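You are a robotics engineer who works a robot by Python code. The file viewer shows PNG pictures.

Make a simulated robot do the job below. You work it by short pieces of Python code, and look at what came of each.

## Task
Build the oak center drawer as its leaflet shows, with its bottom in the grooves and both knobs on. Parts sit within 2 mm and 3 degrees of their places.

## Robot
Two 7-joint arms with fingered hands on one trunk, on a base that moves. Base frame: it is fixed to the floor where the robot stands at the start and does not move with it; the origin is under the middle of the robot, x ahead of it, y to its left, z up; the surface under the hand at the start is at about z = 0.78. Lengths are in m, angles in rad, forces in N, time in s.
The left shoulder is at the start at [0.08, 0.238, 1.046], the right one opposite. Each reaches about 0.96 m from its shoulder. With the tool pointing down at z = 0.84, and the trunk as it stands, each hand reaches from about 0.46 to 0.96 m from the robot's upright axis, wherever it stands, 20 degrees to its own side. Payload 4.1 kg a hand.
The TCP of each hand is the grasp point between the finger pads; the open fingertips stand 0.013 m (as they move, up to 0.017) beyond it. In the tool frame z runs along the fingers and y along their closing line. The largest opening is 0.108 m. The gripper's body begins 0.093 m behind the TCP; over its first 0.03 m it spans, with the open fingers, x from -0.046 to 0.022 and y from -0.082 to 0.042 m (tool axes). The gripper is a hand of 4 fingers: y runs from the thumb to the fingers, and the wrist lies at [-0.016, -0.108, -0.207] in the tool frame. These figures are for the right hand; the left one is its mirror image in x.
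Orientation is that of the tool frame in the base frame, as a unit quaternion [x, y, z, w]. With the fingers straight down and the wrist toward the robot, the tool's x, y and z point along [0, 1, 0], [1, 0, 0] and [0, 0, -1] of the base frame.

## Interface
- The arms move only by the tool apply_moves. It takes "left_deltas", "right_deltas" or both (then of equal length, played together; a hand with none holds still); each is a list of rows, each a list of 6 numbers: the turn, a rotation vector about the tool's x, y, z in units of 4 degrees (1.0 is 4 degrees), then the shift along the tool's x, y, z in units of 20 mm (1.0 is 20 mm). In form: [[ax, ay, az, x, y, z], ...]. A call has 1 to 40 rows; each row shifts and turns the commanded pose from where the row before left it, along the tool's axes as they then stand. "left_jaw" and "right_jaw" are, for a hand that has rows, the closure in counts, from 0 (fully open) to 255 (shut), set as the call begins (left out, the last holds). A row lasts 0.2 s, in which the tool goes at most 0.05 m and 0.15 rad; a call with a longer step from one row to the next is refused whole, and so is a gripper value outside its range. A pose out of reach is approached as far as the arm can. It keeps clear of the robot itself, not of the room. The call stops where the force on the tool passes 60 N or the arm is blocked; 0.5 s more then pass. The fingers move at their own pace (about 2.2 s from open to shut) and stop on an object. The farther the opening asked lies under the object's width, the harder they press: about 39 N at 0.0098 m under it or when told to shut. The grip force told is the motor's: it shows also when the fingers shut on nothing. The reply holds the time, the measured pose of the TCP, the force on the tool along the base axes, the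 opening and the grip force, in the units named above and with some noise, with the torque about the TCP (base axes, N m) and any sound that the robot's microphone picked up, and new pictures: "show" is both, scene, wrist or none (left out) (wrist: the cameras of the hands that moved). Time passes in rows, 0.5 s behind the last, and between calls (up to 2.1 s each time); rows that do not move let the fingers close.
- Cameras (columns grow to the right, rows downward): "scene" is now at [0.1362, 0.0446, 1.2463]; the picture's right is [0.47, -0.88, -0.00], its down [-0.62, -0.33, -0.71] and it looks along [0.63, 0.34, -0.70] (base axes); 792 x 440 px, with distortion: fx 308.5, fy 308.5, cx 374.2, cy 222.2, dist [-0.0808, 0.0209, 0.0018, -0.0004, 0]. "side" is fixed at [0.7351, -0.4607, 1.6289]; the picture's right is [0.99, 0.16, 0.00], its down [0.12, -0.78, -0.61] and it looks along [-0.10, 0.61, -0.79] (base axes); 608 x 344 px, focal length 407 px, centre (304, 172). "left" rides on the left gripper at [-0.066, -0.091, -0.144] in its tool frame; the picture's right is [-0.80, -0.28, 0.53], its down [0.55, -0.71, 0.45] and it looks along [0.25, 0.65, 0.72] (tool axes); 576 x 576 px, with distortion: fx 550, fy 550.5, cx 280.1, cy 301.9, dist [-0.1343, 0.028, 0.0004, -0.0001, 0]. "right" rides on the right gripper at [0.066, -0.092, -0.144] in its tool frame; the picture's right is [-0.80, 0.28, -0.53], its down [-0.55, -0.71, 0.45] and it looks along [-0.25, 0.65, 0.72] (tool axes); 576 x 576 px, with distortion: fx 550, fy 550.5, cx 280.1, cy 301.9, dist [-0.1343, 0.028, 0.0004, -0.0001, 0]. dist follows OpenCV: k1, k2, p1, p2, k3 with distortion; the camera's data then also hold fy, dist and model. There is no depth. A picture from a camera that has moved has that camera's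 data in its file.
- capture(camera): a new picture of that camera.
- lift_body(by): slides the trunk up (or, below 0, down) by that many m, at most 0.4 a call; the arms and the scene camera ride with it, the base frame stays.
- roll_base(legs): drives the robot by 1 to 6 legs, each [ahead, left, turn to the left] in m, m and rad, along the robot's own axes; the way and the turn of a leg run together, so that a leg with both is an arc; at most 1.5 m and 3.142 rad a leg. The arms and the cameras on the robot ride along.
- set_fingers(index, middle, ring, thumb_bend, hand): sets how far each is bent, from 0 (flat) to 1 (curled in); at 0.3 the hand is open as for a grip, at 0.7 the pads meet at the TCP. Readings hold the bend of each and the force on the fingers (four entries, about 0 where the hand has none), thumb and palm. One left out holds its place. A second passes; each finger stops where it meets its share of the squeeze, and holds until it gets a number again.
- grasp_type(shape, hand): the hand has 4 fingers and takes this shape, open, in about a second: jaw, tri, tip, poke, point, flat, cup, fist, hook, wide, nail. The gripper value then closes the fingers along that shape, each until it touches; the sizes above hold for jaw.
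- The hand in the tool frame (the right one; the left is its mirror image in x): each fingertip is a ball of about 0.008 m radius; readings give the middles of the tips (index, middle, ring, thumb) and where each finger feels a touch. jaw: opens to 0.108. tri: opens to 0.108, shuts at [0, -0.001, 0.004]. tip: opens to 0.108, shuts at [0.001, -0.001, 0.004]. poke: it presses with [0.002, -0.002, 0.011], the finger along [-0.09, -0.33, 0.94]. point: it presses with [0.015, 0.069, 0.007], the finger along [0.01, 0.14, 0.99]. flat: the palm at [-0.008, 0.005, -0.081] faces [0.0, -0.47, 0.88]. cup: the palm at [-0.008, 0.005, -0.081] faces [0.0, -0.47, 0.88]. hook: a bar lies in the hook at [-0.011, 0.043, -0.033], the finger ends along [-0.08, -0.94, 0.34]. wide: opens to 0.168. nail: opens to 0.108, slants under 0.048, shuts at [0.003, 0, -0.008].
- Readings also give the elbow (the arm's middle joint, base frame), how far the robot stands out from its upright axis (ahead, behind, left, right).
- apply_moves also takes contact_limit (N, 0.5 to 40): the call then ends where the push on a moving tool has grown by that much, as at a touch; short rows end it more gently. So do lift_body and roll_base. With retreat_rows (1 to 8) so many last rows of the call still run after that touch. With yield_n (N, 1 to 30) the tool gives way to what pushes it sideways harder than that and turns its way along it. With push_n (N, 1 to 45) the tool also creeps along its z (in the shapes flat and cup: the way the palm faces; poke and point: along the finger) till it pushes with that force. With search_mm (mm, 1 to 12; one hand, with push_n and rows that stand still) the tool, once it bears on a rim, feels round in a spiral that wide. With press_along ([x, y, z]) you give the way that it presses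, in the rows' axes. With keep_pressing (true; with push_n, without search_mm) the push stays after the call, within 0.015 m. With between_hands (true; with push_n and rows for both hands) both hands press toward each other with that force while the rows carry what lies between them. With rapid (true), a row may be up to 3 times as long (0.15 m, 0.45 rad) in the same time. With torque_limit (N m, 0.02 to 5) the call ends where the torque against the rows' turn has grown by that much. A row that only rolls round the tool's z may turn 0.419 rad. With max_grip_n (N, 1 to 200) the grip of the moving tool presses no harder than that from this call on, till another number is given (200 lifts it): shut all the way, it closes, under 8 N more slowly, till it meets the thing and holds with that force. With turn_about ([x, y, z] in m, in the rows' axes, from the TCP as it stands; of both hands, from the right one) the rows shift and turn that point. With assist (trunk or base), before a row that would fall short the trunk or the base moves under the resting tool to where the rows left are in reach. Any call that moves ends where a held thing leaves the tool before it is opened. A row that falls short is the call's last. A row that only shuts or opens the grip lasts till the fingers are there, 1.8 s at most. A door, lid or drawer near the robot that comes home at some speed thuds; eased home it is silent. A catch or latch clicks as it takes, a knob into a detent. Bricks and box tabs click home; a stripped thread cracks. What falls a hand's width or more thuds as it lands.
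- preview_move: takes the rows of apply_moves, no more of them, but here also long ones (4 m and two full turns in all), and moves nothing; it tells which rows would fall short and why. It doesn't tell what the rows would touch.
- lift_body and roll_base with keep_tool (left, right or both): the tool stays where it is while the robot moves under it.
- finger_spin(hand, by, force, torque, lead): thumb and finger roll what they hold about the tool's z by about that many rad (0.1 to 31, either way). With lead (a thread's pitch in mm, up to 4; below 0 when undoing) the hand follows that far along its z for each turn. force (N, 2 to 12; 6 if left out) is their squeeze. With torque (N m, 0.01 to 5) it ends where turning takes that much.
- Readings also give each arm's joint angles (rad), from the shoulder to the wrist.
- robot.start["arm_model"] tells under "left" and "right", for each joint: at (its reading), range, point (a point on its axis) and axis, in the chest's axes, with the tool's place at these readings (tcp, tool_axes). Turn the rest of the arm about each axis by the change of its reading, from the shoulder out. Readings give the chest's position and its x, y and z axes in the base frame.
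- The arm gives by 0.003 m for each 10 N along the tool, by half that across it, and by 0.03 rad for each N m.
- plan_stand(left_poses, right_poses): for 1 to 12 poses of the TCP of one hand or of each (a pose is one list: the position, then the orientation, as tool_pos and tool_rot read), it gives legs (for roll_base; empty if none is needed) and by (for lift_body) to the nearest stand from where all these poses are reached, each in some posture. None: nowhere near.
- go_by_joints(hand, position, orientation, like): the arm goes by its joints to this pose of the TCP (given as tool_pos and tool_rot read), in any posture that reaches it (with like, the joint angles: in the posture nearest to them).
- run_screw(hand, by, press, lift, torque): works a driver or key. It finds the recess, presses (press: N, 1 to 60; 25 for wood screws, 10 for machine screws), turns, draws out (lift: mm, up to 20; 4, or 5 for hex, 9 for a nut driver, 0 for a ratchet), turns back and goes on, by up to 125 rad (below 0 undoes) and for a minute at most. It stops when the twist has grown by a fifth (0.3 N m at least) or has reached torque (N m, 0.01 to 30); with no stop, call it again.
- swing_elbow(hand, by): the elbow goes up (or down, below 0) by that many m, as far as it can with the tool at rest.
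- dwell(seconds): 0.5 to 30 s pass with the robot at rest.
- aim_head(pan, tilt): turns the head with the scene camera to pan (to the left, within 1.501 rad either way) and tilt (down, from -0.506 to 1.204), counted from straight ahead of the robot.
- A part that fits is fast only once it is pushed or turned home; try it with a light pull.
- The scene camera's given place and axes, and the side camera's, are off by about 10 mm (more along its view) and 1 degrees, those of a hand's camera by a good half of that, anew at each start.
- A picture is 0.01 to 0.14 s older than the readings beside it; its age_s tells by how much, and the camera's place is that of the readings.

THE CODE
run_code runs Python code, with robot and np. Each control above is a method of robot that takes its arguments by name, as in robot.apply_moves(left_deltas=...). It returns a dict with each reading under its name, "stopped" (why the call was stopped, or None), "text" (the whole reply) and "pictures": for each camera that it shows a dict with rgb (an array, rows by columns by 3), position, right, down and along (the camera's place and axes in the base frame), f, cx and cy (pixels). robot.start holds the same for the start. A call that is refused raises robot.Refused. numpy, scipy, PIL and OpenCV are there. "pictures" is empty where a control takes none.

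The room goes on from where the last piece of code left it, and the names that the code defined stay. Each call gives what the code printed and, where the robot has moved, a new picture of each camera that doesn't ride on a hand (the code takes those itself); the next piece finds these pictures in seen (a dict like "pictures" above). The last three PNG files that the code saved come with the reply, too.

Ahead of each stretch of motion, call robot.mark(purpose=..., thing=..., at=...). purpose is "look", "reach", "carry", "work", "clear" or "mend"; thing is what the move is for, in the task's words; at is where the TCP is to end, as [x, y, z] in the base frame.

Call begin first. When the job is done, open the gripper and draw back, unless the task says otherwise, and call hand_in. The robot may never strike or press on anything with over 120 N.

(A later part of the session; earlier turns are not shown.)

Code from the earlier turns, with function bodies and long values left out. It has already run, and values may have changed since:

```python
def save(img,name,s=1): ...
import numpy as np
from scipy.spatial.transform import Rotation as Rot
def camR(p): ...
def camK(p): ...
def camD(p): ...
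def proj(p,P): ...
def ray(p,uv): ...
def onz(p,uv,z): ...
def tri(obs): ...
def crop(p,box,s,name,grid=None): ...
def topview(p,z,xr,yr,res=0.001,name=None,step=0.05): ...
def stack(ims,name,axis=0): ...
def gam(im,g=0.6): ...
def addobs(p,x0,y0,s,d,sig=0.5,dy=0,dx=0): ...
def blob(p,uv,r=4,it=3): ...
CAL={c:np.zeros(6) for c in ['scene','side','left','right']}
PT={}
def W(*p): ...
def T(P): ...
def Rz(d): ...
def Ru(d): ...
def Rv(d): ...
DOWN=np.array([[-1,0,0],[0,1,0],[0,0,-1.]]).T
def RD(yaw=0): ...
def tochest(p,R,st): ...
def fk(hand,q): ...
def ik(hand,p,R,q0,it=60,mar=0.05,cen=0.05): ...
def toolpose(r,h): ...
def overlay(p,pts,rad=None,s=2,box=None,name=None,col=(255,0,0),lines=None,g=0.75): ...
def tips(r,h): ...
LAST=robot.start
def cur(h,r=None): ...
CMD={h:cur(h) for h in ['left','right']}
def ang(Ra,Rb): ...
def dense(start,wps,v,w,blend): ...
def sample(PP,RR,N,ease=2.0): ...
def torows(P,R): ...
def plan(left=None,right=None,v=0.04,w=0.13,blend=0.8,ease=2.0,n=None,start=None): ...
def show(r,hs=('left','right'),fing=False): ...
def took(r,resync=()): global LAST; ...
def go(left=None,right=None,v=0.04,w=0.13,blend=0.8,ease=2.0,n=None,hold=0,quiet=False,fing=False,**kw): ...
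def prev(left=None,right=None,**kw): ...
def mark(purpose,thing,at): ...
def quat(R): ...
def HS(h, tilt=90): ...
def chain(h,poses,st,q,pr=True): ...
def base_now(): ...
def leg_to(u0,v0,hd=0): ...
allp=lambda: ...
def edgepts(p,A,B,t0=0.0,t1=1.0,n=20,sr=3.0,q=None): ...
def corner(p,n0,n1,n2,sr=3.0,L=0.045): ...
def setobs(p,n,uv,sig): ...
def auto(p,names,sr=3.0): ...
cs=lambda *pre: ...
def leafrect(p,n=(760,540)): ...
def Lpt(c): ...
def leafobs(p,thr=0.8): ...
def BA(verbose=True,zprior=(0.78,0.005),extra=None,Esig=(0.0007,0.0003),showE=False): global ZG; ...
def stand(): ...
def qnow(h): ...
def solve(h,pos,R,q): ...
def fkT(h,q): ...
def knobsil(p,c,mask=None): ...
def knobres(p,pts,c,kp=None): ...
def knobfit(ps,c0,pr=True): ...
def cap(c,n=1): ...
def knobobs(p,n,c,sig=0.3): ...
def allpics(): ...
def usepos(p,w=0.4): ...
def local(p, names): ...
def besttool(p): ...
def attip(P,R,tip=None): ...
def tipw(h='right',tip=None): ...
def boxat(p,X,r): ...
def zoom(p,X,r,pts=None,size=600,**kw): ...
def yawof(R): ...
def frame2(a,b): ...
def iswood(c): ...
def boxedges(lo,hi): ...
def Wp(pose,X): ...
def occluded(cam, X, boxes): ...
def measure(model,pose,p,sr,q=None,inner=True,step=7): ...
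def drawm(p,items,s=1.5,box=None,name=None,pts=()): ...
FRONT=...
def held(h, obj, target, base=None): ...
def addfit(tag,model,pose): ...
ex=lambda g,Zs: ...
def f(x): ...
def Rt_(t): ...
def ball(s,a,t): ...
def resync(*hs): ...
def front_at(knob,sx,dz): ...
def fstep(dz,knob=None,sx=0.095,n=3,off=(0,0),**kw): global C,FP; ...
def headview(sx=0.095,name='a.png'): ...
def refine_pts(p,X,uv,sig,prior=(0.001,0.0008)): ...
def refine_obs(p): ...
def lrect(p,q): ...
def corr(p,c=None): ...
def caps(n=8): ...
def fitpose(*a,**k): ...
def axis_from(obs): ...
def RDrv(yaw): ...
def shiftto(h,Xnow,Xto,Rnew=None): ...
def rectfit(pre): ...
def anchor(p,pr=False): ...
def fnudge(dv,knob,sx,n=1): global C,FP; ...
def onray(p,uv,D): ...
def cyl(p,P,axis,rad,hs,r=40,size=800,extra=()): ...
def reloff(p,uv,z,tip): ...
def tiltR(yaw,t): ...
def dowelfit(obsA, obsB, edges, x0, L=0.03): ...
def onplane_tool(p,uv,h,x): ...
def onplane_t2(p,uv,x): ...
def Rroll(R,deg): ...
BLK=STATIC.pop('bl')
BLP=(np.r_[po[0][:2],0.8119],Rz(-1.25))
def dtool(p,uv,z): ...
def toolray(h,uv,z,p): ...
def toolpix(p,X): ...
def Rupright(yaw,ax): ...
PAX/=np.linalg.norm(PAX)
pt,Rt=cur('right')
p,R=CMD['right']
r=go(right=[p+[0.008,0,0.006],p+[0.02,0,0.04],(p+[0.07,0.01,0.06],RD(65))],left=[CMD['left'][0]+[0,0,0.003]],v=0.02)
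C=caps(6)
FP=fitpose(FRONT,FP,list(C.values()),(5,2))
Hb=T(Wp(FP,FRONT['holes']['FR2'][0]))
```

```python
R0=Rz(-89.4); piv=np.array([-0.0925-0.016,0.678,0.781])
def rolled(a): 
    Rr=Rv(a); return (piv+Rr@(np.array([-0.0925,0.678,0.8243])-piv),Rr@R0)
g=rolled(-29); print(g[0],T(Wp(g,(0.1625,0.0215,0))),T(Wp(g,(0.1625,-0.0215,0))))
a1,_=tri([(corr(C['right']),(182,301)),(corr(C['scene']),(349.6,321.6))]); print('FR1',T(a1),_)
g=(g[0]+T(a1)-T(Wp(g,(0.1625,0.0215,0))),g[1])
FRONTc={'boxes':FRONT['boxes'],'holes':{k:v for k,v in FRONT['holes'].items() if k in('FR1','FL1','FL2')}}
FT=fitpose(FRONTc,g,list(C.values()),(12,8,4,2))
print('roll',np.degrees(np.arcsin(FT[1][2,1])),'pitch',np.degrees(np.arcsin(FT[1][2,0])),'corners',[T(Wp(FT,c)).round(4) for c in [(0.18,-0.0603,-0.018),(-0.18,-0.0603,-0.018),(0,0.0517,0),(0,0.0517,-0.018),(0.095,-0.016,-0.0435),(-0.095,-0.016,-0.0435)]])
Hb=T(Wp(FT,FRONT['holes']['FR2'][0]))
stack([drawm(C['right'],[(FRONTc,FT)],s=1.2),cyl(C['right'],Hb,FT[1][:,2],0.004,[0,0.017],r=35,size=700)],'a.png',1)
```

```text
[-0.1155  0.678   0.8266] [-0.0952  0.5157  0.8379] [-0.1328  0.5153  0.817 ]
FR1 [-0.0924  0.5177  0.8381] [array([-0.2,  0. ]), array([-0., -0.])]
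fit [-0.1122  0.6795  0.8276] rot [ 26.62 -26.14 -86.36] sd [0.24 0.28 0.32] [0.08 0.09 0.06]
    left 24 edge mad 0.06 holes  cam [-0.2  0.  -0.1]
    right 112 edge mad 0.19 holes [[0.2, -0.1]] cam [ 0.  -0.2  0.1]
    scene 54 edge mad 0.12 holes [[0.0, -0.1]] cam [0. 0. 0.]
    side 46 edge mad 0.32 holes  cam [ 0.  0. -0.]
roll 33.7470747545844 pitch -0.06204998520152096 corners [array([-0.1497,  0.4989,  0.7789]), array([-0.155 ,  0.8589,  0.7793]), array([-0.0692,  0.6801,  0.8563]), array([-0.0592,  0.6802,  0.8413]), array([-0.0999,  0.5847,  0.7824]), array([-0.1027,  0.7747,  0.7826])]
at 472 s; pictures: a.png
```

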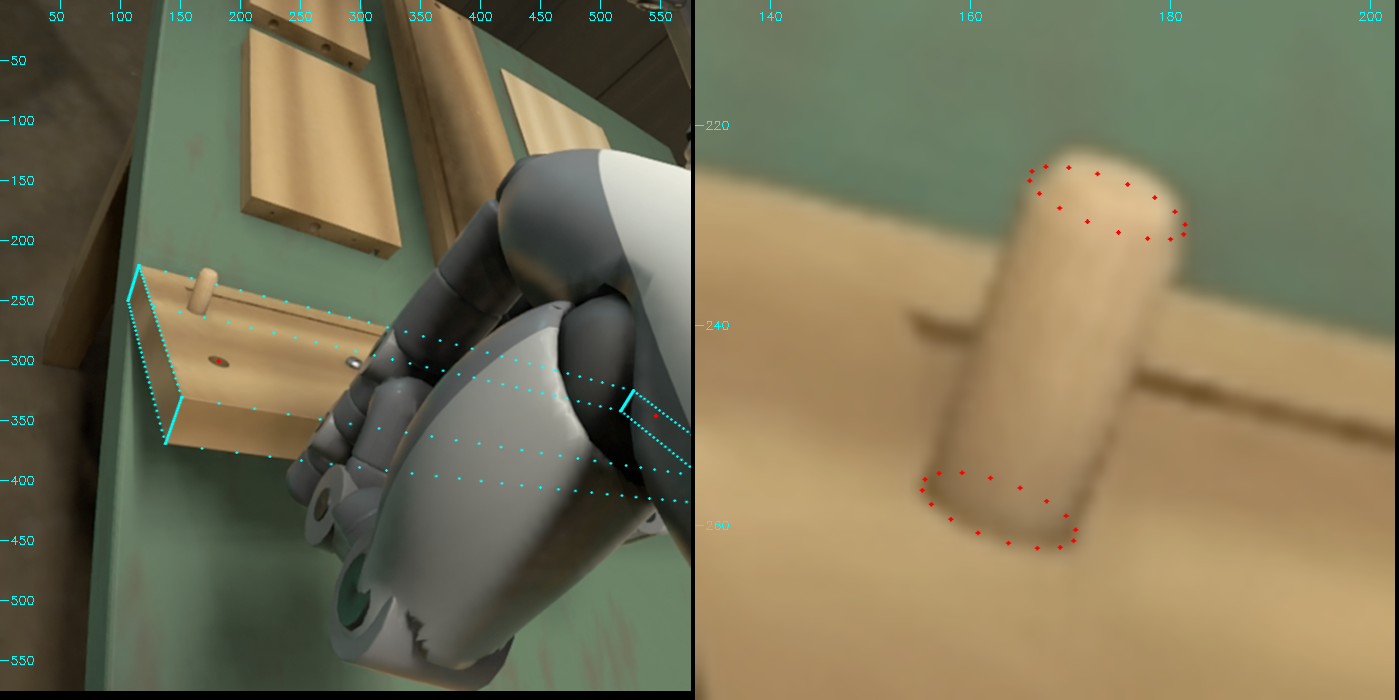

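```python
piv=np.array([-0.1008,0.58,0.781]); P0=T(Wp(FT,(0.135,0.038,0))); n0_=FT[1][:,2]
BALL=np.array([0.002,0.0,0.003])
def arc(a,lift=0.0): 
    Rr=Rv(a); return piv+Rr@(P0+n0_*(0.008+lift)-piv)
RP=RD(65)
w=[attip(arc(0,0.012),RP,BALL)]+[attip(arc(a),RP,BALL) for a in (0,7,14,21,26)]
print([x[0].round(3) for x in w])
mark('mend','front',w[-1][0])
r=go(right=[(w[0][0]+[0.005,0,0.012],RP),w[0]],left=[CMD['left'][0]+[0.003,0.003,0.003]],n=6,left_jaw=25,hold=2,fing=True)
if r['left_grip_width']>0.13:
    r=go(right=w[1:],v=0.005,ease=1,contact_limit=6,hold=2,fing=True)
C=caps(4)
stack([gam(C['right']['rgb'],.8),gam(C['left']['rgb'],.8)],'b.png',1)
```

```text
[array([-0.089,  0.547,  0.868]), array([-0.082,  0.547,  0.858]), array([-0.073,  0.547,  0.855]), array([-0.065,  0.547,  0.852]), array([-0.057,  0.547,  0.847]), array([-0.051,  0.547,  0.843])]
left p [-0.091   0.6765  0.8253] d(mm) [-0.1  0.7  2.8] dR [-0.1 -0.6 -0.5] F [-0.5  0.8  1.6] M [-0.   -0.01 -0.02] w 0.1516 g 0.1
   ff [0.0, 0.0, 0.0, 0.1, 0.0, 0.0] tips [[-0.0088, 0.0847, -0.0126], [0.011, 0.0835, -0.0109], [0.0261, 0.0879, -0.0187], [0.01, -0.0823, -0.0116]] bend [0.18, 0.19, 0.14, 0.0]
right p [-0.0876  0.5485  0.8682] d(mm) [1.3 1.9 0. ] dR [-0.5 -0.5 -0.3] F [ 0.8 -0.8  0.2] M [-0.03  0.    0.01] w 0.0 g 0.0
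   ff [0.0, 0.0, 0.0, 0.0, 0.0, 0.1] tips [[0.002, -0.0002, 0.0032], [-0.0098, -0.0036, -0.0511], [-0.0269, -0.0088, -0.0602], [0.0064, -0.0029, -0.0442]] bend [0.71, 0.93, 0.95, 1.0]
  | left_mean force: [-0.18, -0.16, 0.09] | right_mean force: [0.1, -0.03, 0.05] | left joints allow a turn about the tool's z of: [2.793, -0.175] | right joints allow a turn about the tool's z of: [1.047, -1.92]
right p [-0.0494  0.5468  0.841 ] d(mm) [ 2.1  0.2 -1.9] dR [-0.5 -0.5 -0.3] F [0.1 0.1 0.2] M [-0.01  0.03  0.  ] w 0.0 g 0.0
   ff [0.0, 0.0, 0.0, 0.0, 0.1, 0.0] tips [[0.002, -0.0002, 0.0032], [-0.0098, -0.0036, -0.0511], [-0.0269, -0.0088, -0.0602], [0.0064, -0.0029, -0.0442]] bend [0.71, 0.93, 0.95, 1.0]
  | left_mean force: [0.01, -0.3, -0.06] | right_mean force: [-0.33, 0.42, -0.24] | right joints allow a turn about the tool's z of: [1.047, -2.269]
at 478 s; pictures: scene, side, b.png
```

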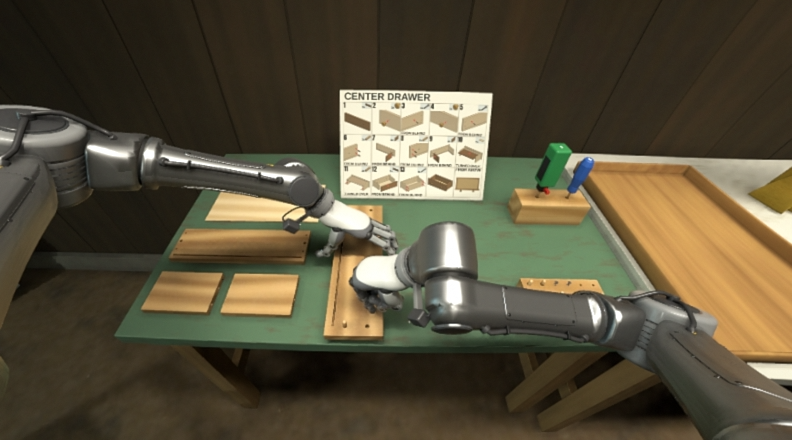

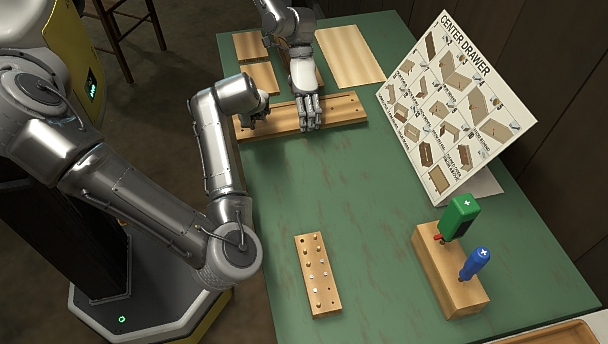

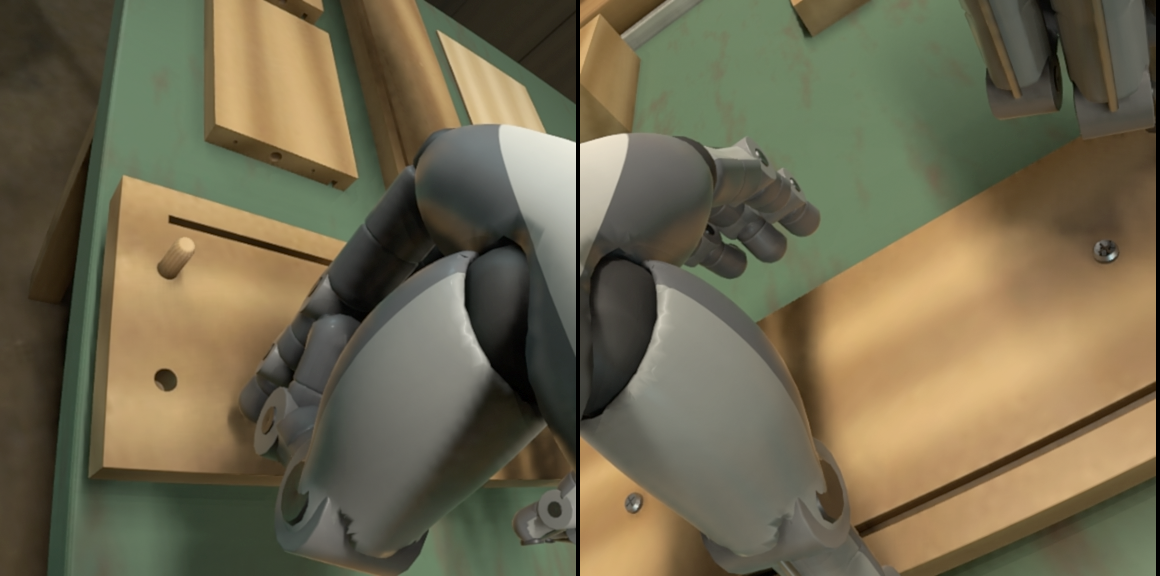

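```python
FRONTc={'boxes':FRONT['boxes'],'holes':{k:v for k,v in FRONT['holes'].items() if k in('FR1','FL1','FL2')}}
FP=fitpose(FRONTc,(np.array([-0.085,0.68,0.8243]),Rz(-89.2)),list(C.values()),(10,5,2))
BLP=fitpose(BLK[0],BLP,[C['scene'],C['side']],(4,2),prior=(0.005,0.005,0.0002,0.1,0.1,5))
def blk(nm): 
    X=T(PT[nm]); return BLP[0]+BLP[1]@(BLK[1][1].T@(X-BLK[1][0]))
f0=blk('f0'); print(f0)
yF=np.degrees(np.arctan2(FP[1][1,0],FP[1][0,0])); 
RL=Rz(yF)@Ru(2.5)@DOWN; cL=T(Wp(FP,(0.003,-0.0043,0))); cL[2]=0.8165
print(yF,cL,RL@[0,-0.06,0])
resync('left','right'); CMD['right']=(CMD['right'][0],cur('right')[1])
PIN=np.array([0.0015,-0.0005,0.004])
tg=attip(np.r_[f0[:2],0.8212],RD(48),PIN)
p=CMD['right'][0]
mark('reach','dowel',tg[0])
r=go(right=[p+[0.015,0,0.03],(np.array([0.2,0.6,0.89]),RD(52))],left=[(cL,RL)],left_jaw=55,quiet=True)
took(robot.grasp_type(shape='tip',hand='right'))
r=go(right=[(tg[0]+[-0.01,-0.003,0.045],tg[1]),tg[0]+[0,0,0.020]],left=[CMD['left'][0]],n=8,hold=3,right_jaw=200,left_jaw=255,max_grip_n=30,fing=True)
C=caps(4)
stack([zoom(C['right'],W(f0),50,[W(f0)],size=700),gam(C['left']['rgb'],.8)],'a.png',1)
```

```text
fit [-0.0819  0.6796  0.8246] rot [  0.28  -0.3  -89.87] sd [0.25 0.25 0.27] [0.07 0.11 0.03]
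    left 45 edge mad 0.08 holes  cam [-0.2  0.   0.3]
    right 137 edge mad 0.09 holes [[0.1, -0.0]] cam [-0.4  0.2 -0. ]
    scene 36 edge mad 0.13 holes [[-0.1, 0.2], [0.3, 0.1]] cam [ 0.1 -0.1 -0. ]
    side 42 edge mad 0.10 holes [[0.2, 0.0], [0.0, -0.0], [-0.1, 2.2]] cam [ 0.1  0.  -0. ]
fit [0.37   0.6086 0.8119] rot [ 0.   -0.01 -1.42] sd [0.53 0.43 0.2 ] [0.1  0.1  0.41]
    scene 14 edge mad 0.14 holes  cam [-0. -0.  0.]
    side 25 edge mad 0.14 holes  cam [0. 0. 0.]
[0.2955 0.626  0.8247]
-89.87423078935686 [-0.0862  0.6766  0.8165] [-0.0599 -0.0001 -0.0026]
left p [-0.087   0.6777  0.8192] d(mm) [-0.8  1.   2.7] dR [-0.1 -0.3 -0.2] F [ 0.8 -1.1  4. ] M [0.04 0.08 0.14] w 0.1025 g 30.1
   ff [20.2, 10.2, 4.5, 0.1, 33.3, 0.1] tips [[-0.0092, 0.0596, 0.0042], [0.0086, 0.0602, 0.0039], [0.0277, 0.0602, -0.0008], [0.0085, -0.0655, 0.0008]] bend [0.32, 0.32, 0.32, 0.32]
right p [0.2951 0.6273 0.8464] d(mm) [-1.  -0.1  1.2] dR [ 0.4 -0.1 -0.4] F [0.2 0.5 0.7] M [-0.04  0.01  0.  ] w 0.023 g 0.0
   ff [0.0, 0.0, 0.1, 0.1, 0.0, 0.0] tips [[0.0001, 0.019, 0.0039], [-0.0083, -0.004, -0.0514], [-0.0269, -0.0088, -0.0602], [-0.0009, -0.0202, 0.0028]] bend [0.61, 0.93, 0.95, 0.61]
  | left_mean force: [0.25, -1.49, 3.44] | left_touch: [[-0.0085, 0.0549, -0.0019], [0.0088, 0.0552, 0.0039], [0.0282, 0.0548, 0.0001], [0.0069, -0.0577, -0.006]] | right_mean force: [0.05, -0.17, -0.25] | left joints allow a turn about the tool's z of: [2.967, 0.0] | right joints allow a turn about the tool's z of: [1.745, -3.316]
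at 485 s; pictures: scene, side, a.png
```

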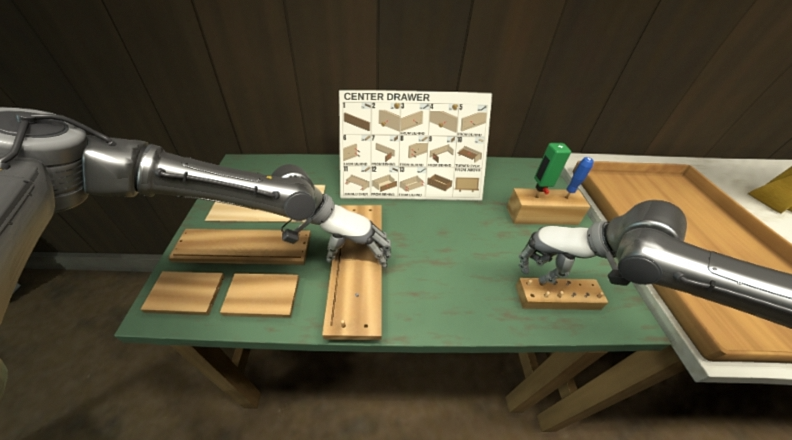

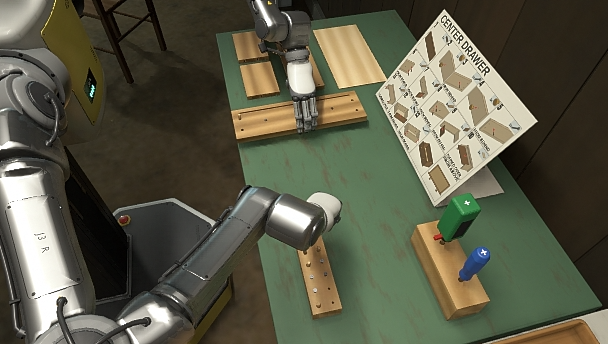

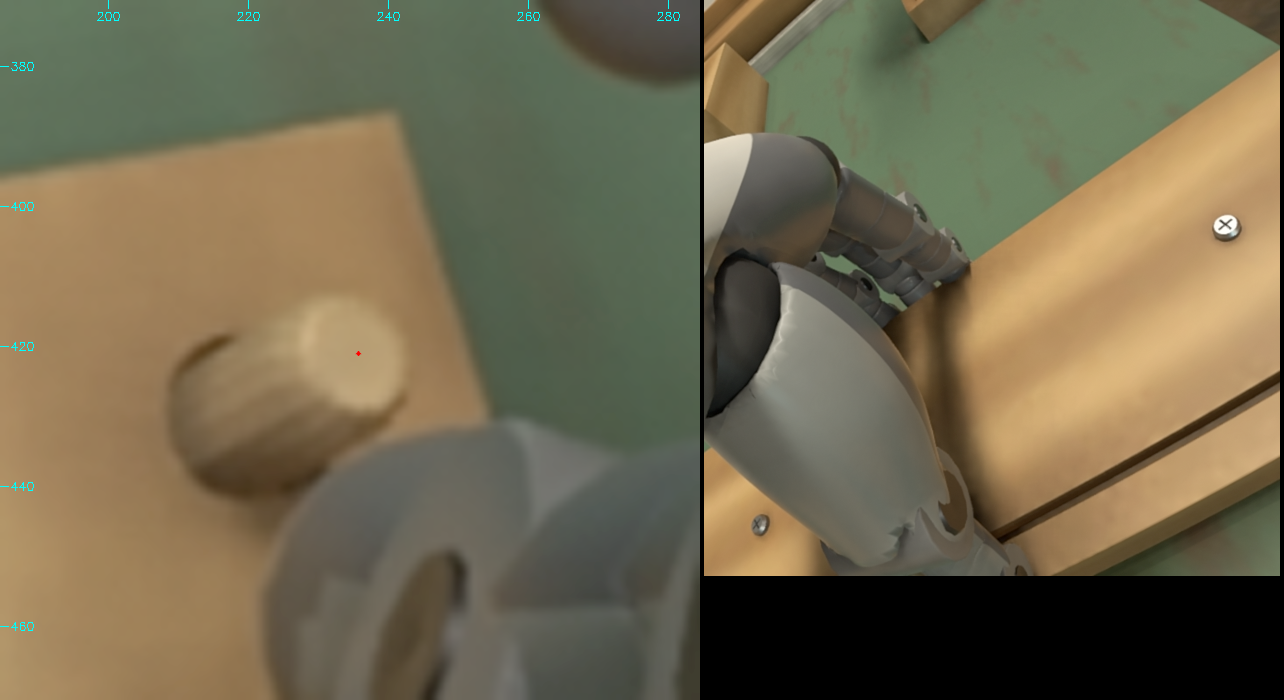

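```python
d,X=reloff(C['right'],(235,421.3),0.8246,PIN); d2,X2=reloff(C['right'],(220.3,430),0.8119,PIN); print(d,d2)
tp,tR=besttool(C['right'])
p=CMD['right'][0]+np.r_[(0.7*d+0.3*d2)[:2],0.8250-tp[2]]
r=go(right=[p+[0,0,0.011],p],v=0.007,ease=1,contact_limit=4,max_grip_n=5,hold=1)
c1=cap('right',3); print(toolpix(c1,[[0.0015,-0.0005,besttool(c1)[0][2]-0.8246]]))
stack([overlay(c1,[],s=6,box=(210,360,330,480))],'a.png',1)
```

```text
[ 0.001   0.0008 -0.0189] [ 0.0008  0.0015 -0.0316]
right p [0.2966 0.627  0.824 ] d(mm) [-0.4 -1.5  1.3] dR [ 0.4 -0.1 -0.4] F [-0.4  0.3 -0.2] M [ 0.    0.   -0.01] w 0.023 g 0.2
  | left_touch: [[-0.0091, 0.0551, -0.0026], [0.0101, 0.0546, 0.0038], [0.0282, 0.0554, -0.0003], [0.0067, -0.0569, -0.0066]] | right joints allow a turn about the tool's z of: [1.745, -3.316]
[[266.389  398.4042]]
at 487 s; pictures: scene, side, a.png
```

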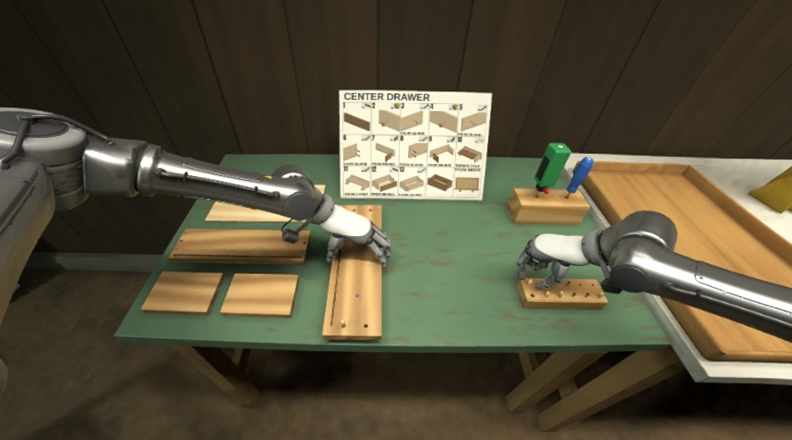

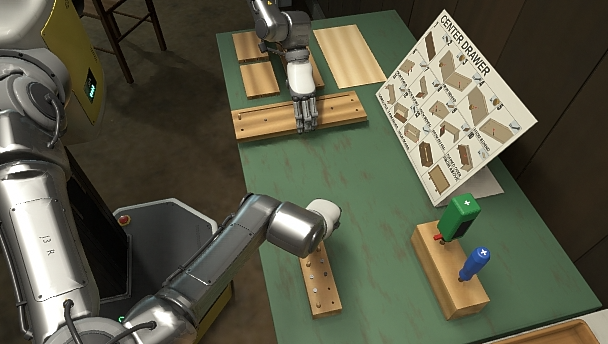

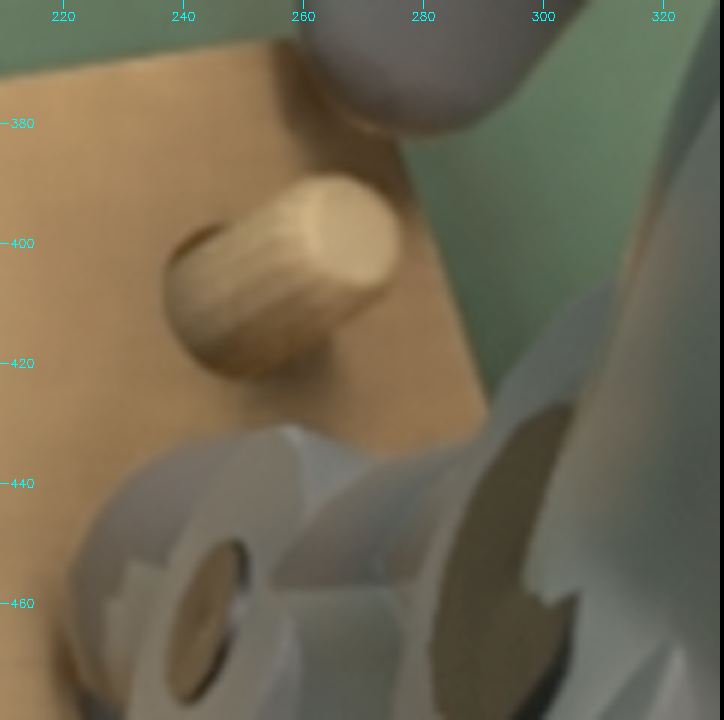

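```python
FP=fitpose(FRONTc,FP,[C['left'],C['scene'],C['side']],(4,2),pr=False); H2=T(Wp(FP,FRONT['holes']['FR1'][0])); print(H2)
def pinch_lift():
    r=go(right=[CMD['right'][0]],n=6,ease=0,right_jaw=255,max_grip_n=5,quiet=True); print(r['right_finger forces'],r.get('right_touch'))
    r=go(right=[CMD['right'][0]+[0,0,0.028]],v=0.009,ease=1,quiet=True); print(r['right_finger forces'],r.get('right_touch'),r['right_fingertips'])
    return min(r['right_finger forces'][0],r['right_finger forces'][4])>1.5
DT=np.array([0.0015,0,0.029])
tg=attip(np.r_[H2[:2],0.8243+0.007],RD(70),DT)
mark('carry','dowel',tg[0]-[0,0,0.011])
if pinch_lift():
    c0=cap('right',2)
    r=go(right=[(np.array([0.22,0.605,0.876]),RD(55)),(np.array([0.01,0.55,0.876]),tg[1]),(tg[0]+[0.005,0.003,0.009],tg[1]),tg],v=0.035,hold=2,fing=True)
C=caps(4)
X=W(tipw(tip=DT))
stack([overlay(c0,[],s=5,box=(190,360,310,480)),overlay(C['right'],[X,W(H2)],s=5,box=(190,360,310,480)),zoom(C['scene'],X,15,[X,W(H2)],size=600)],'a.png',1)
```

```text
[-0.062   0.5169  0.8251]
[4.3, 0.0, 0.0, 0.0, 2.9, 0.1] [[0.0025, 0.004, 0.0083], None, None, [0.0018, -0.0056, 0.0034]]
[3.0, 0.0, 0.0, 0.1, 3.0, 0.0] [[0.0024, 0.0018, 0.0054], None, None, [0.0022, -0.0056, 0.0041]] [[0.0017, 0.0068, 0.0061], [-0.0089, -0.0036, -0.0578], [-0.0268, -0.006, -0.0671], [0.0001, -0.013, 0.0029]]
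right p [-0.0632  0.5159  0.8612] d(mm) [-1.7 -2.5  0.9] dR [ 0.3  0.2 -0.5] F [0.1 0.6 0. ] M [0.   0.   0.03] w 0.0028 g 3.4
   ff [2.9, 0.1, 0.0, 0.0, 3.1, 0.0] tips [[0.0009, 0.0073, 0.005], [-0.0089, -0.0036, -0.0578], [-0.0268, -0.0057, -0.0662], [0.0001, -0.013, 0.0029]] bend [0.68, 0.97, 0.99, 0.67]
  | left_mean force: [0.31, -1.98, 3.87] | left_touch: [[-0.0087, 0.0549, -0.0022], [0.0108, 0.0548, 0.0045], [0.0279, 0.0553, 0.0014], [0.0068, -0.0572, -0.0057]] | right_mean force: [-0.07, -0.02, 0.11] | right_touch: [[0.0019, 0.0024, 0.0055], -, -, [0.0022, -0.0061, 0.0023]] | right joints allow a turn about the tool's z of: [1.047, -2.094]
at 496 s; pictures: scene, side, a.png
```

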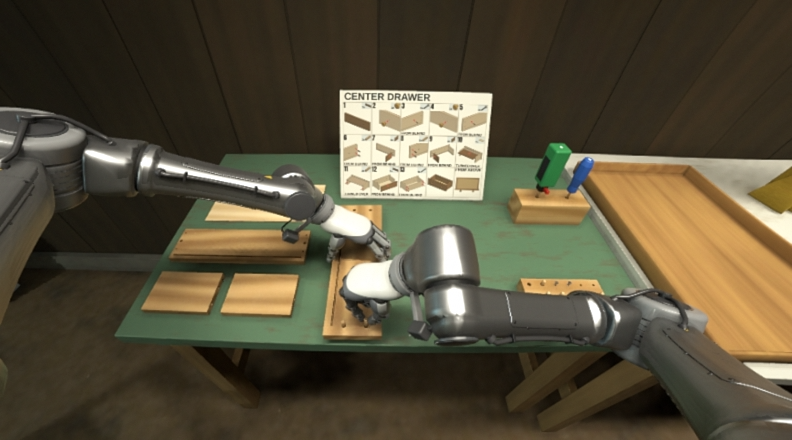

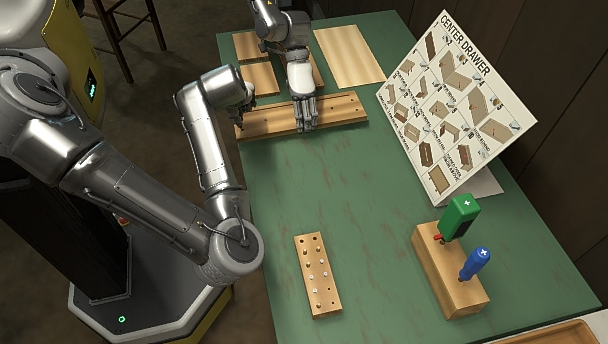

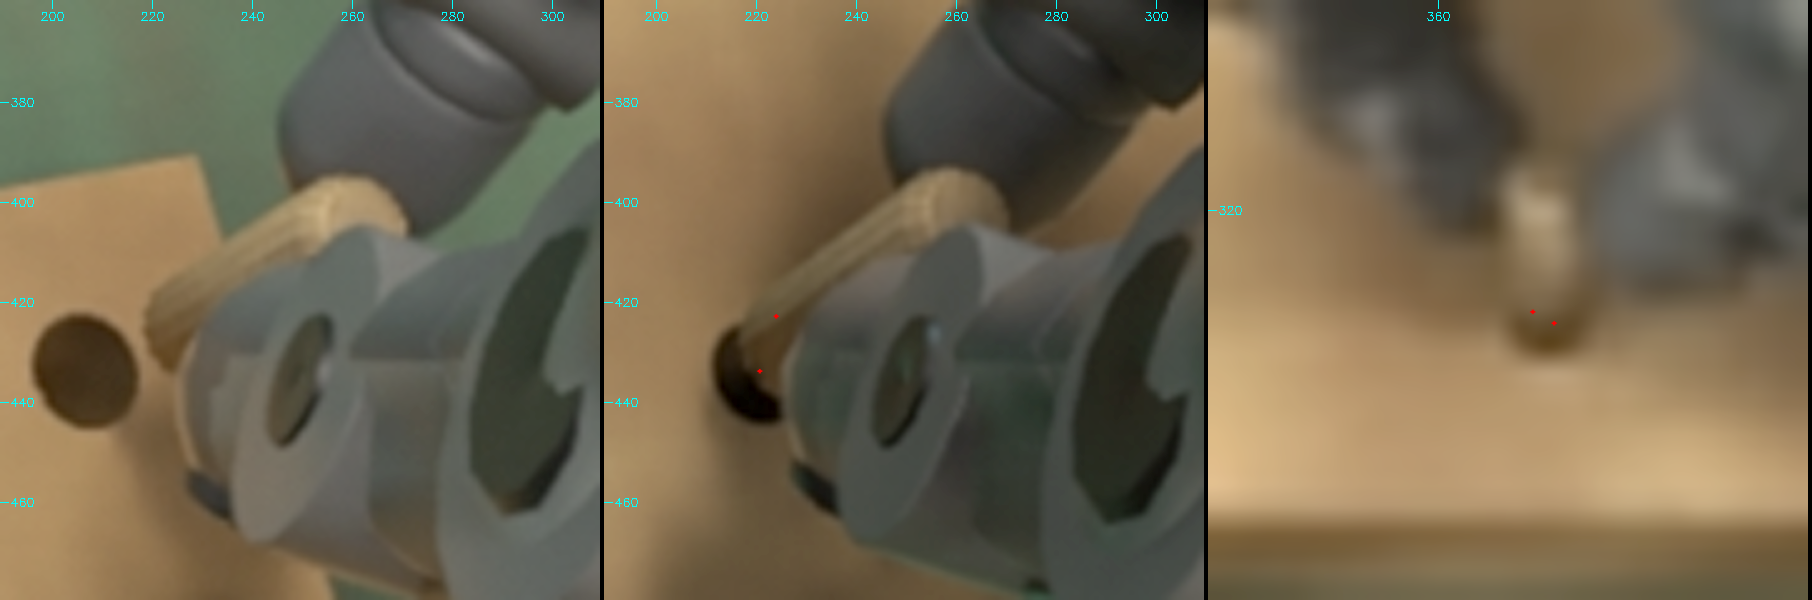

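```python
def insert(p_,top,end,hole,zs,ztop=0.0,depth=0.0055):
    global DT
    DTOP=toolray('right',top,ztop,p_); DT=toolray('right',end,ztop+0.0293,p_)
    tp,tR=besttool(p_); Hh=T(onz(corr(p_,CAL['right']),hole,zs)[0]); E=tp+tR@DT
    print('top',DTOP,'end',DT,'world end',E,'hole',Hh,'axis',tR@(DT-DTOP)/0.0293)
    d=np.r_[(Hh-E)[:2],0]; p=CMD['right'][0]+d; h=E[2]-zs
    mark('work','dowel',p-[0,0,h+0.012])
    r=go(right=[p+[0,0,-(h-0.004)],p+[0,0,-h-depth]],v=0.002,ease=0,blend=0.2,contact_limit=4,fing=True)
    print('end now',tipw(tip=DT)); return r
r=insert(C['right'],(261.5,402.5),(225.7,428),(220.5,434),0.8246,-0.0003)
c1=cap('right',2)
stack([overlay(c1,[],s=6,box=(190,360,310,480))],'a.png',1)
```

```text
top [ 0.0024 -0.0026 -0.0003] end [ 0.0005 -0.0018  0.029 ] world end [-0.062   0.5155  0.8334] hole [-0.0625  0.5179  0.8246] axis [-0.0056  0.0771 -0.9995]
right p [-0.0643  0.5219  0.849 ] d(mm) [-2.3  1.2  3. ] dR [ 0.4  0.2 -0.4] F [-0.1  1.5  2.7] M [0.   0.01 0.  ] w 0.0038 g 4.9
   ff [4.8, 0.0, 0.1, 0.0, 4.0, 0.0] tips [[0.0009, 0.0073, 0.005], [-0.0089, -0.0036, -0.0578], [-0.0268, -0.0057, -0.0662], [-0.0001, -0.0118, 0.0033]] bend [0.68, 0.97, 0.99, 0.67]
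  | left_touch: [[-0.0081, 0.0548, -0.0014], [0.0103, 0.0546, 0.0047], [0.0284, 0.0555, 0.0016], [0.0071, -0.0572, -0.0042]] | right_touch: [[0.0021, 0.0018, 0.0044], -, -, [0.0015, -0.0065, 0.0028]] | right joints allow a turn about the tool's z of: [1.047, -2.094]
end now [-0.063  0.521  0.82 ]
at 499 s; pictures: scene, side, a.png
```

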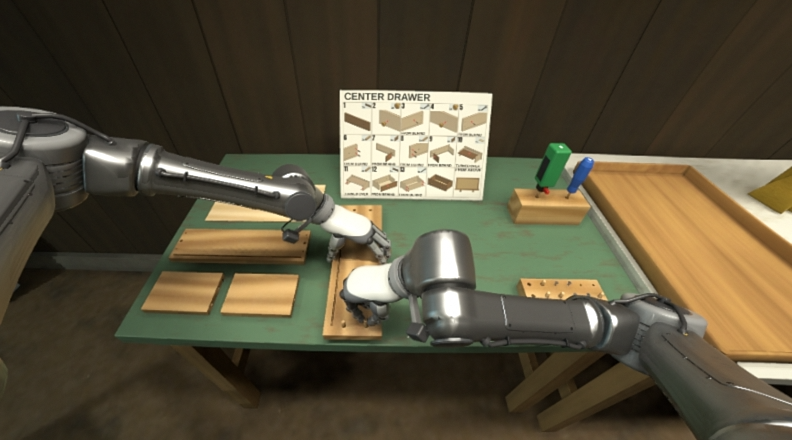

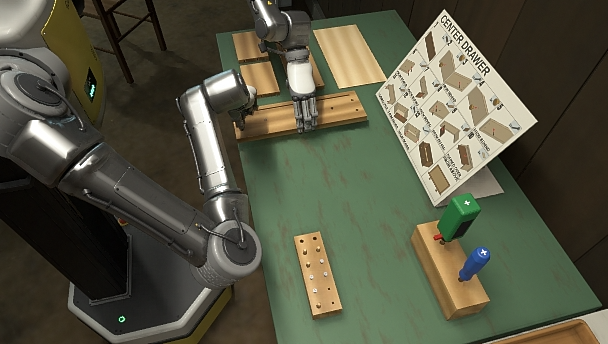

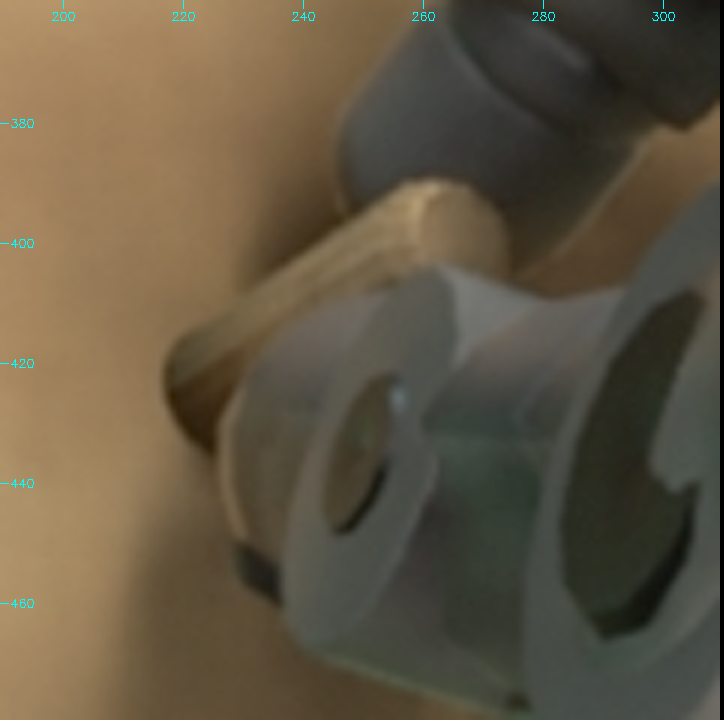

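```python
C=caps(4); FP=fitpose(FRONTc,FP,list(C.values()),(4,2),pr=False); H2=T(Wp(FP,FRONT['holes']['FR1'][0]))
q=corr(C['right']); B_=T(onz(q,(226.3,424.8),H2[2])[0]); print('foot',B_,'hole',H2)
for h in (0.024,0.026,0.028,0.03): print(h,T(onz(q,(266,399),H2[2]+h)[0])-H2)
stack([cyl(C['right'],H2,[0,0,1],0.004,[0,0.025],r=45,size=720),cyl(C['scene'],H2,[0,0,1],0.004,[0,0.026],r=12,size=720)],'a.png',1)
```

```text
foot [-0.0614  0.5166  0.8252] hole [-0.0621  0.517   0.8252]
0.024 [-0.0015  0.0014  0.024 ]
0.026 [-0.0006  0.0002  0.026 ]
0.028 [ 0.0003 -0.001   0.028 ]
0.03 [ 0.0012 -0.0022  0.03  ]
at 499 s; pictures: a.png
```

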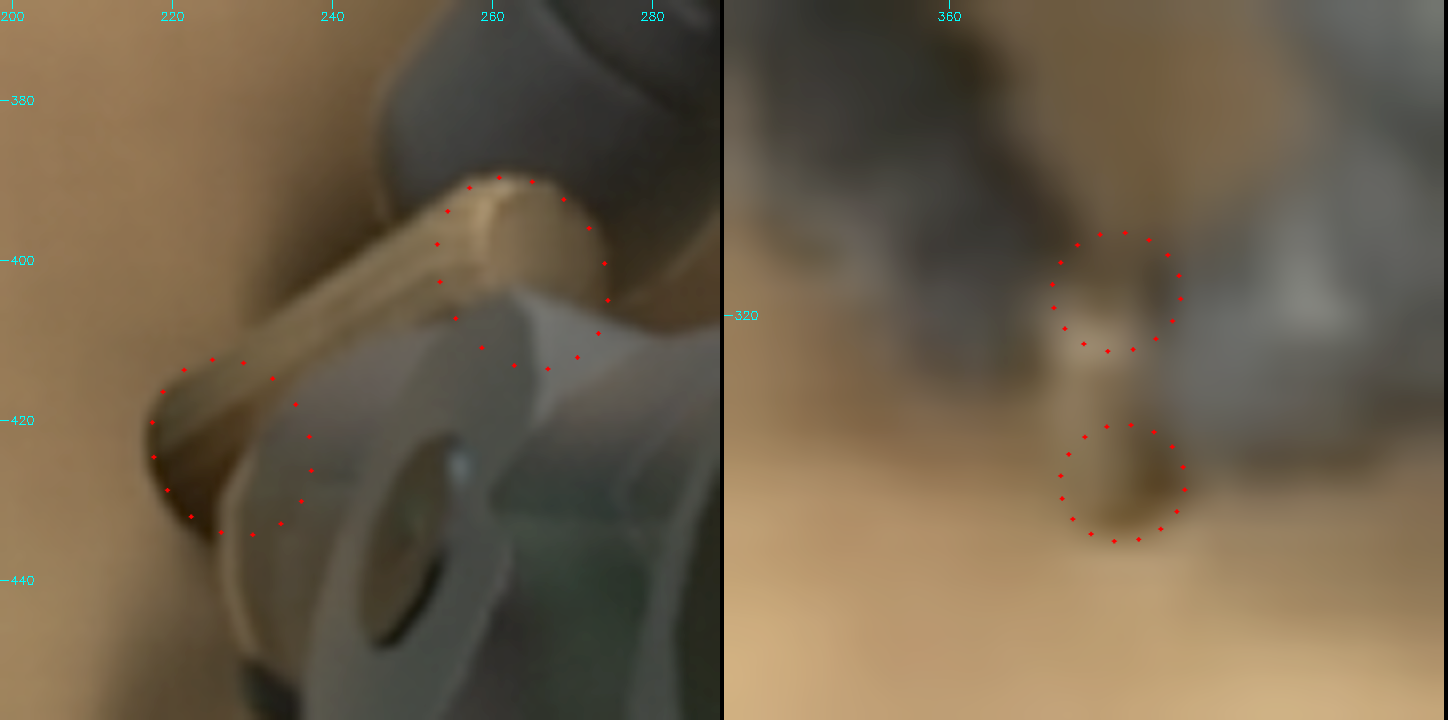

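```python
def gos(segs,hold=0,quiet=False,fing=False,**kw):
    # several plan() segments, played as one flowing call
    st={h:CMD[h] for h in CMD}; hs=[h for h in ('left','right') if any(h in s for s in segs)]; rows={h:[] for h in hs}
    for s in segs:
        pl=plan(start=st,**s); N=len(next(iter(pl.values()))[0])-1
        for h in hs:
            if h in pl: rows[h]+=torows(*pl[h]); st[h]=(pl[h][0][-1],pl[h][1][-1])
            else: rows[h]+=[[0.]*6]*N
    for h in hs: rows[h]+=[[0.]*6]*hold
    N=len(rows[hs[0]])
    for a in range(0,N,40):
        r=took(robot.apply_moves(**{h+'_deltas':rows[h][a:a+40] for h in hs},**kw))
        if r['stopped']: break
    for h in hs: CMD[h]=st[h]
    if not quiet or r['stopped']: show(r,hs,fing)
    if r['stopped'] or 'push_n' in kw or 'yield_n' in kw:
        for h in hs: CMD[h]=cur(h)
    return r
BALL=np.array([0.002,-0.0012,0.003])
def release_poke(H,yaw):
    p,R=CMD['right']; RP=Rupright(yaw,PAX); tg=attip(H+[0,0,0.026+0.008+0.004],RP,BALL)
    gos([dict(right=[p],n=2,ease=0),dict(right=[p+[0,0,0.016],(tg[0]+[0,0,0.008],RP)])],right_jaw=205,quiet=True)
    took(robot.grasp_type(shape='poke',hand='right'))
    r=go(right=[tg],n=4,ease=1,hold=1,fing=True); return tg
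tg=release_poke(H2,70)
C=caps(3)
X=W(H2+[0,0,0.026])
stack([zoom(C['right'],X,50,[X,W(H2),W(tipw(tip=BALL))],size=700),zoom(C['scene'],X,14,[X,W(H2),W(tipw(tip=BALL))],size=700)],'a.png',1)
```

```text
right p [-0.062   0.5187  0.8676] d(mm) [-0.6 -0.5  1.4] dR [ 0.3 -0.2 -0.3] F [-0.3 -0.1 -0.6] M [-0.02  0.01 -0.01] w 0.0 g 0.1
   ff [0.1, 0.0, 0.0, 0.0, 0.1, 0.1] tips [[0.0016, -0.0005, 0.0035], [-0.0099, -0.0044, -0.0511], [-0.0276, -0.0071, -0.0591], [0.0057, -0.0028, -0.0458]] bend [0.71, 0.93, 0.95, 1.0]
  | left_touch: [[-0.0086, 0.055, -0.0026], [0.0104, 0.0545, 0.0042], [0.0278, 0.0548, 0.0014], [0.0069, -0.0568, -0.0052]] | right joints allow a turn about the tool's z of: [1.571, -5.061]
at 505 s; pictures: scene, side, a.png
```

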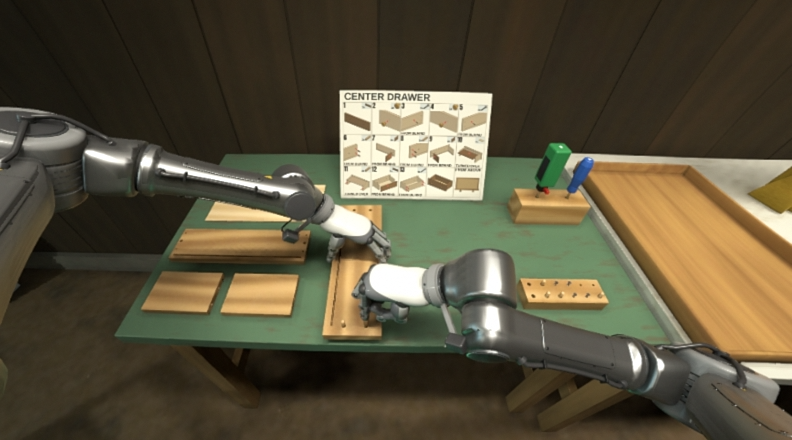

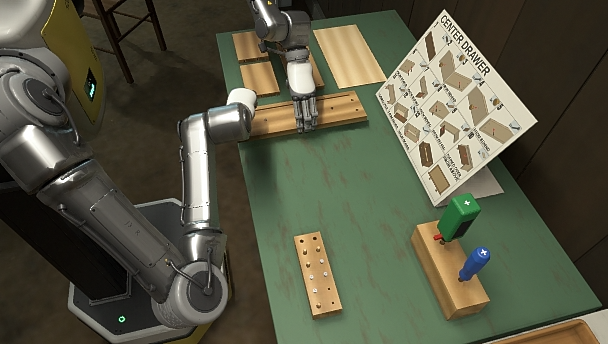

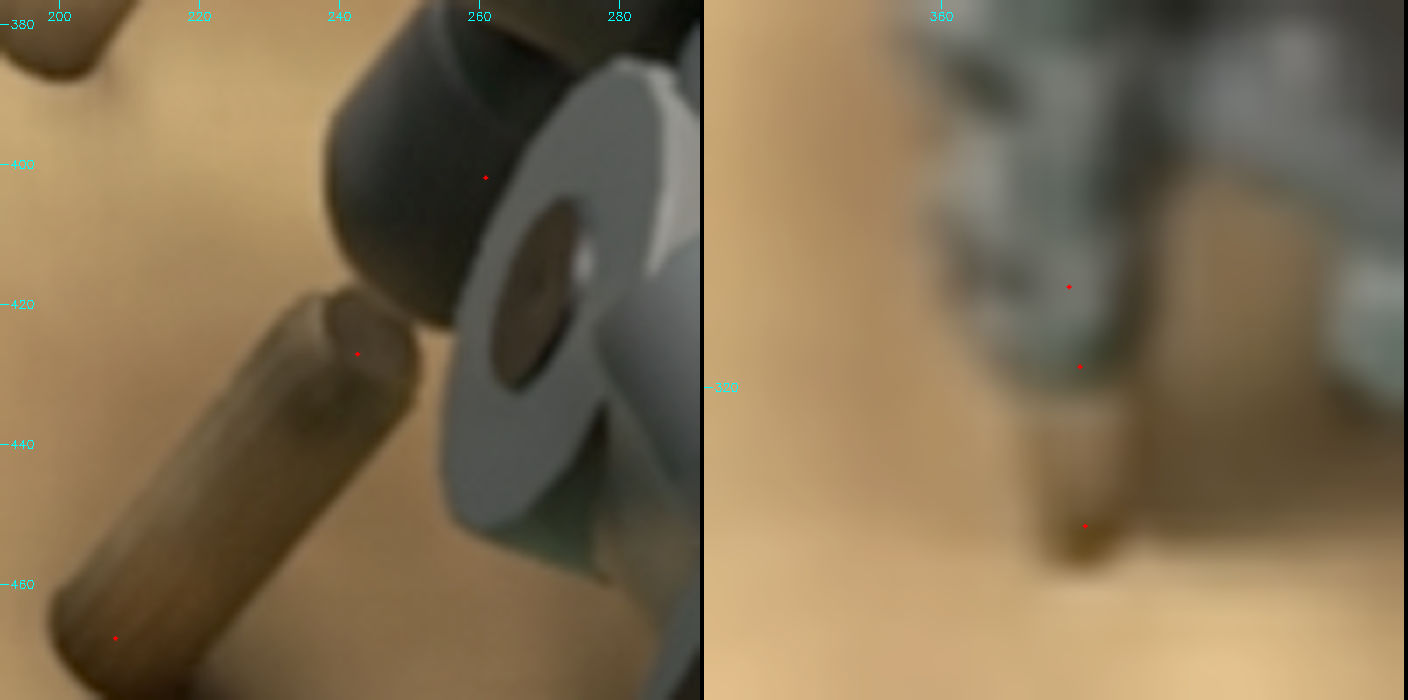

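```python
d,X=reloff(C['right'],(244.5,425),H2[2]+0.0268,BALL); print(d)
p=CMD['right'][0]+np.clip(np.r_[d[:2],0],-0.0015,0.0015)*0.7
mark('work','dowel',p-[0,0,0.014])
r=go(right=[p+[0,0,-0.004],p+[0,0,-0.030]],v=0.002,ease=0,blend=0.2,contact_limit=24,fing=True)
show(r,['left'])
C=caps(4); FP=fitpose(FRONTc,FP,list(C.values()),(5,2),pr=False)
Hb=T(Wp(FP,FRONT['holes']['FR1'][0])); pt,Rt=cur('right')
print(Hb,'roll',np.degrees(np.arcsin(FP[1][2,1])),'pitch',np.degrees(np.arcsin(FP[1][2,0])),'touch',(pt+Rt@r['right_touch'][0]) if r.get('right_touch') else None)
stack([cyl(C['right'],Hb,FP[1][:,2],0.004,[0,0.017],r=45,size=720)],'a.png',1)
```

```text
[-0.0006  0.0019 -0.0127]
right p [-0.0652  0.5202  0.8377] d(mm) [-3.3 -0.1  1.5] dR [ 0.4 -0.2 -0.3] F [-3.6  0.9  0.9] M [-0.05  0.    0.  ] w 0.0 g 0.1
   ff [3.5, 0.1, 0.1, 0.0, 0.1, 0.1] tips [[0.0018, 0.0045, 0.0052], [-0.0099, -0.0044, -0.0511], [-0.0276, -0.0071, -0.0591], [0.0057, -0.0028, -0.0458]] bend [0.69, 0.93, 0.95, 1.0]
  | left_touch: [[-0.009, 0.055, -0.0016], [0.0107, 0.0543, 0.0049], [0.0275, 0.0544, 0.0013], [0.0071, -0.0571, -0.0044]] | right_touch: [[0.002, -0.0001, 0.0031], -, -, -] | right joints allow a turn about the tool's z of: [1.745, -5.061]
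left p [-0.0873  0.6788  0.8184] d(mm) [-1.1  2.2  1.9] dR [-0.2 -0.2  0.2] F [ 1.5 -1.1  3.1] M [0.05 0.2  0.27] w 0.1048 g 29.9
  | left_touch: [[-0.009, 0.055, -0.0016], [0.0107, 0.0543, 0.0049], [0.0275, 0.0544, 0.0013], [0.0071, -0.0571, -0.0044]] | right_touch: [[0.002, -0.0001, 0.0031], -, -, -] | right joints allow a turn about the tool's z of: [1.745, -5.061]
[-0.061   0.5178  0.8244] roll 0.9077770245092737 pitch -0.15487060801030272 touch [-0.0668  0.5184  0.8349]
at 508 s; pictures: scene, side, a.png
```

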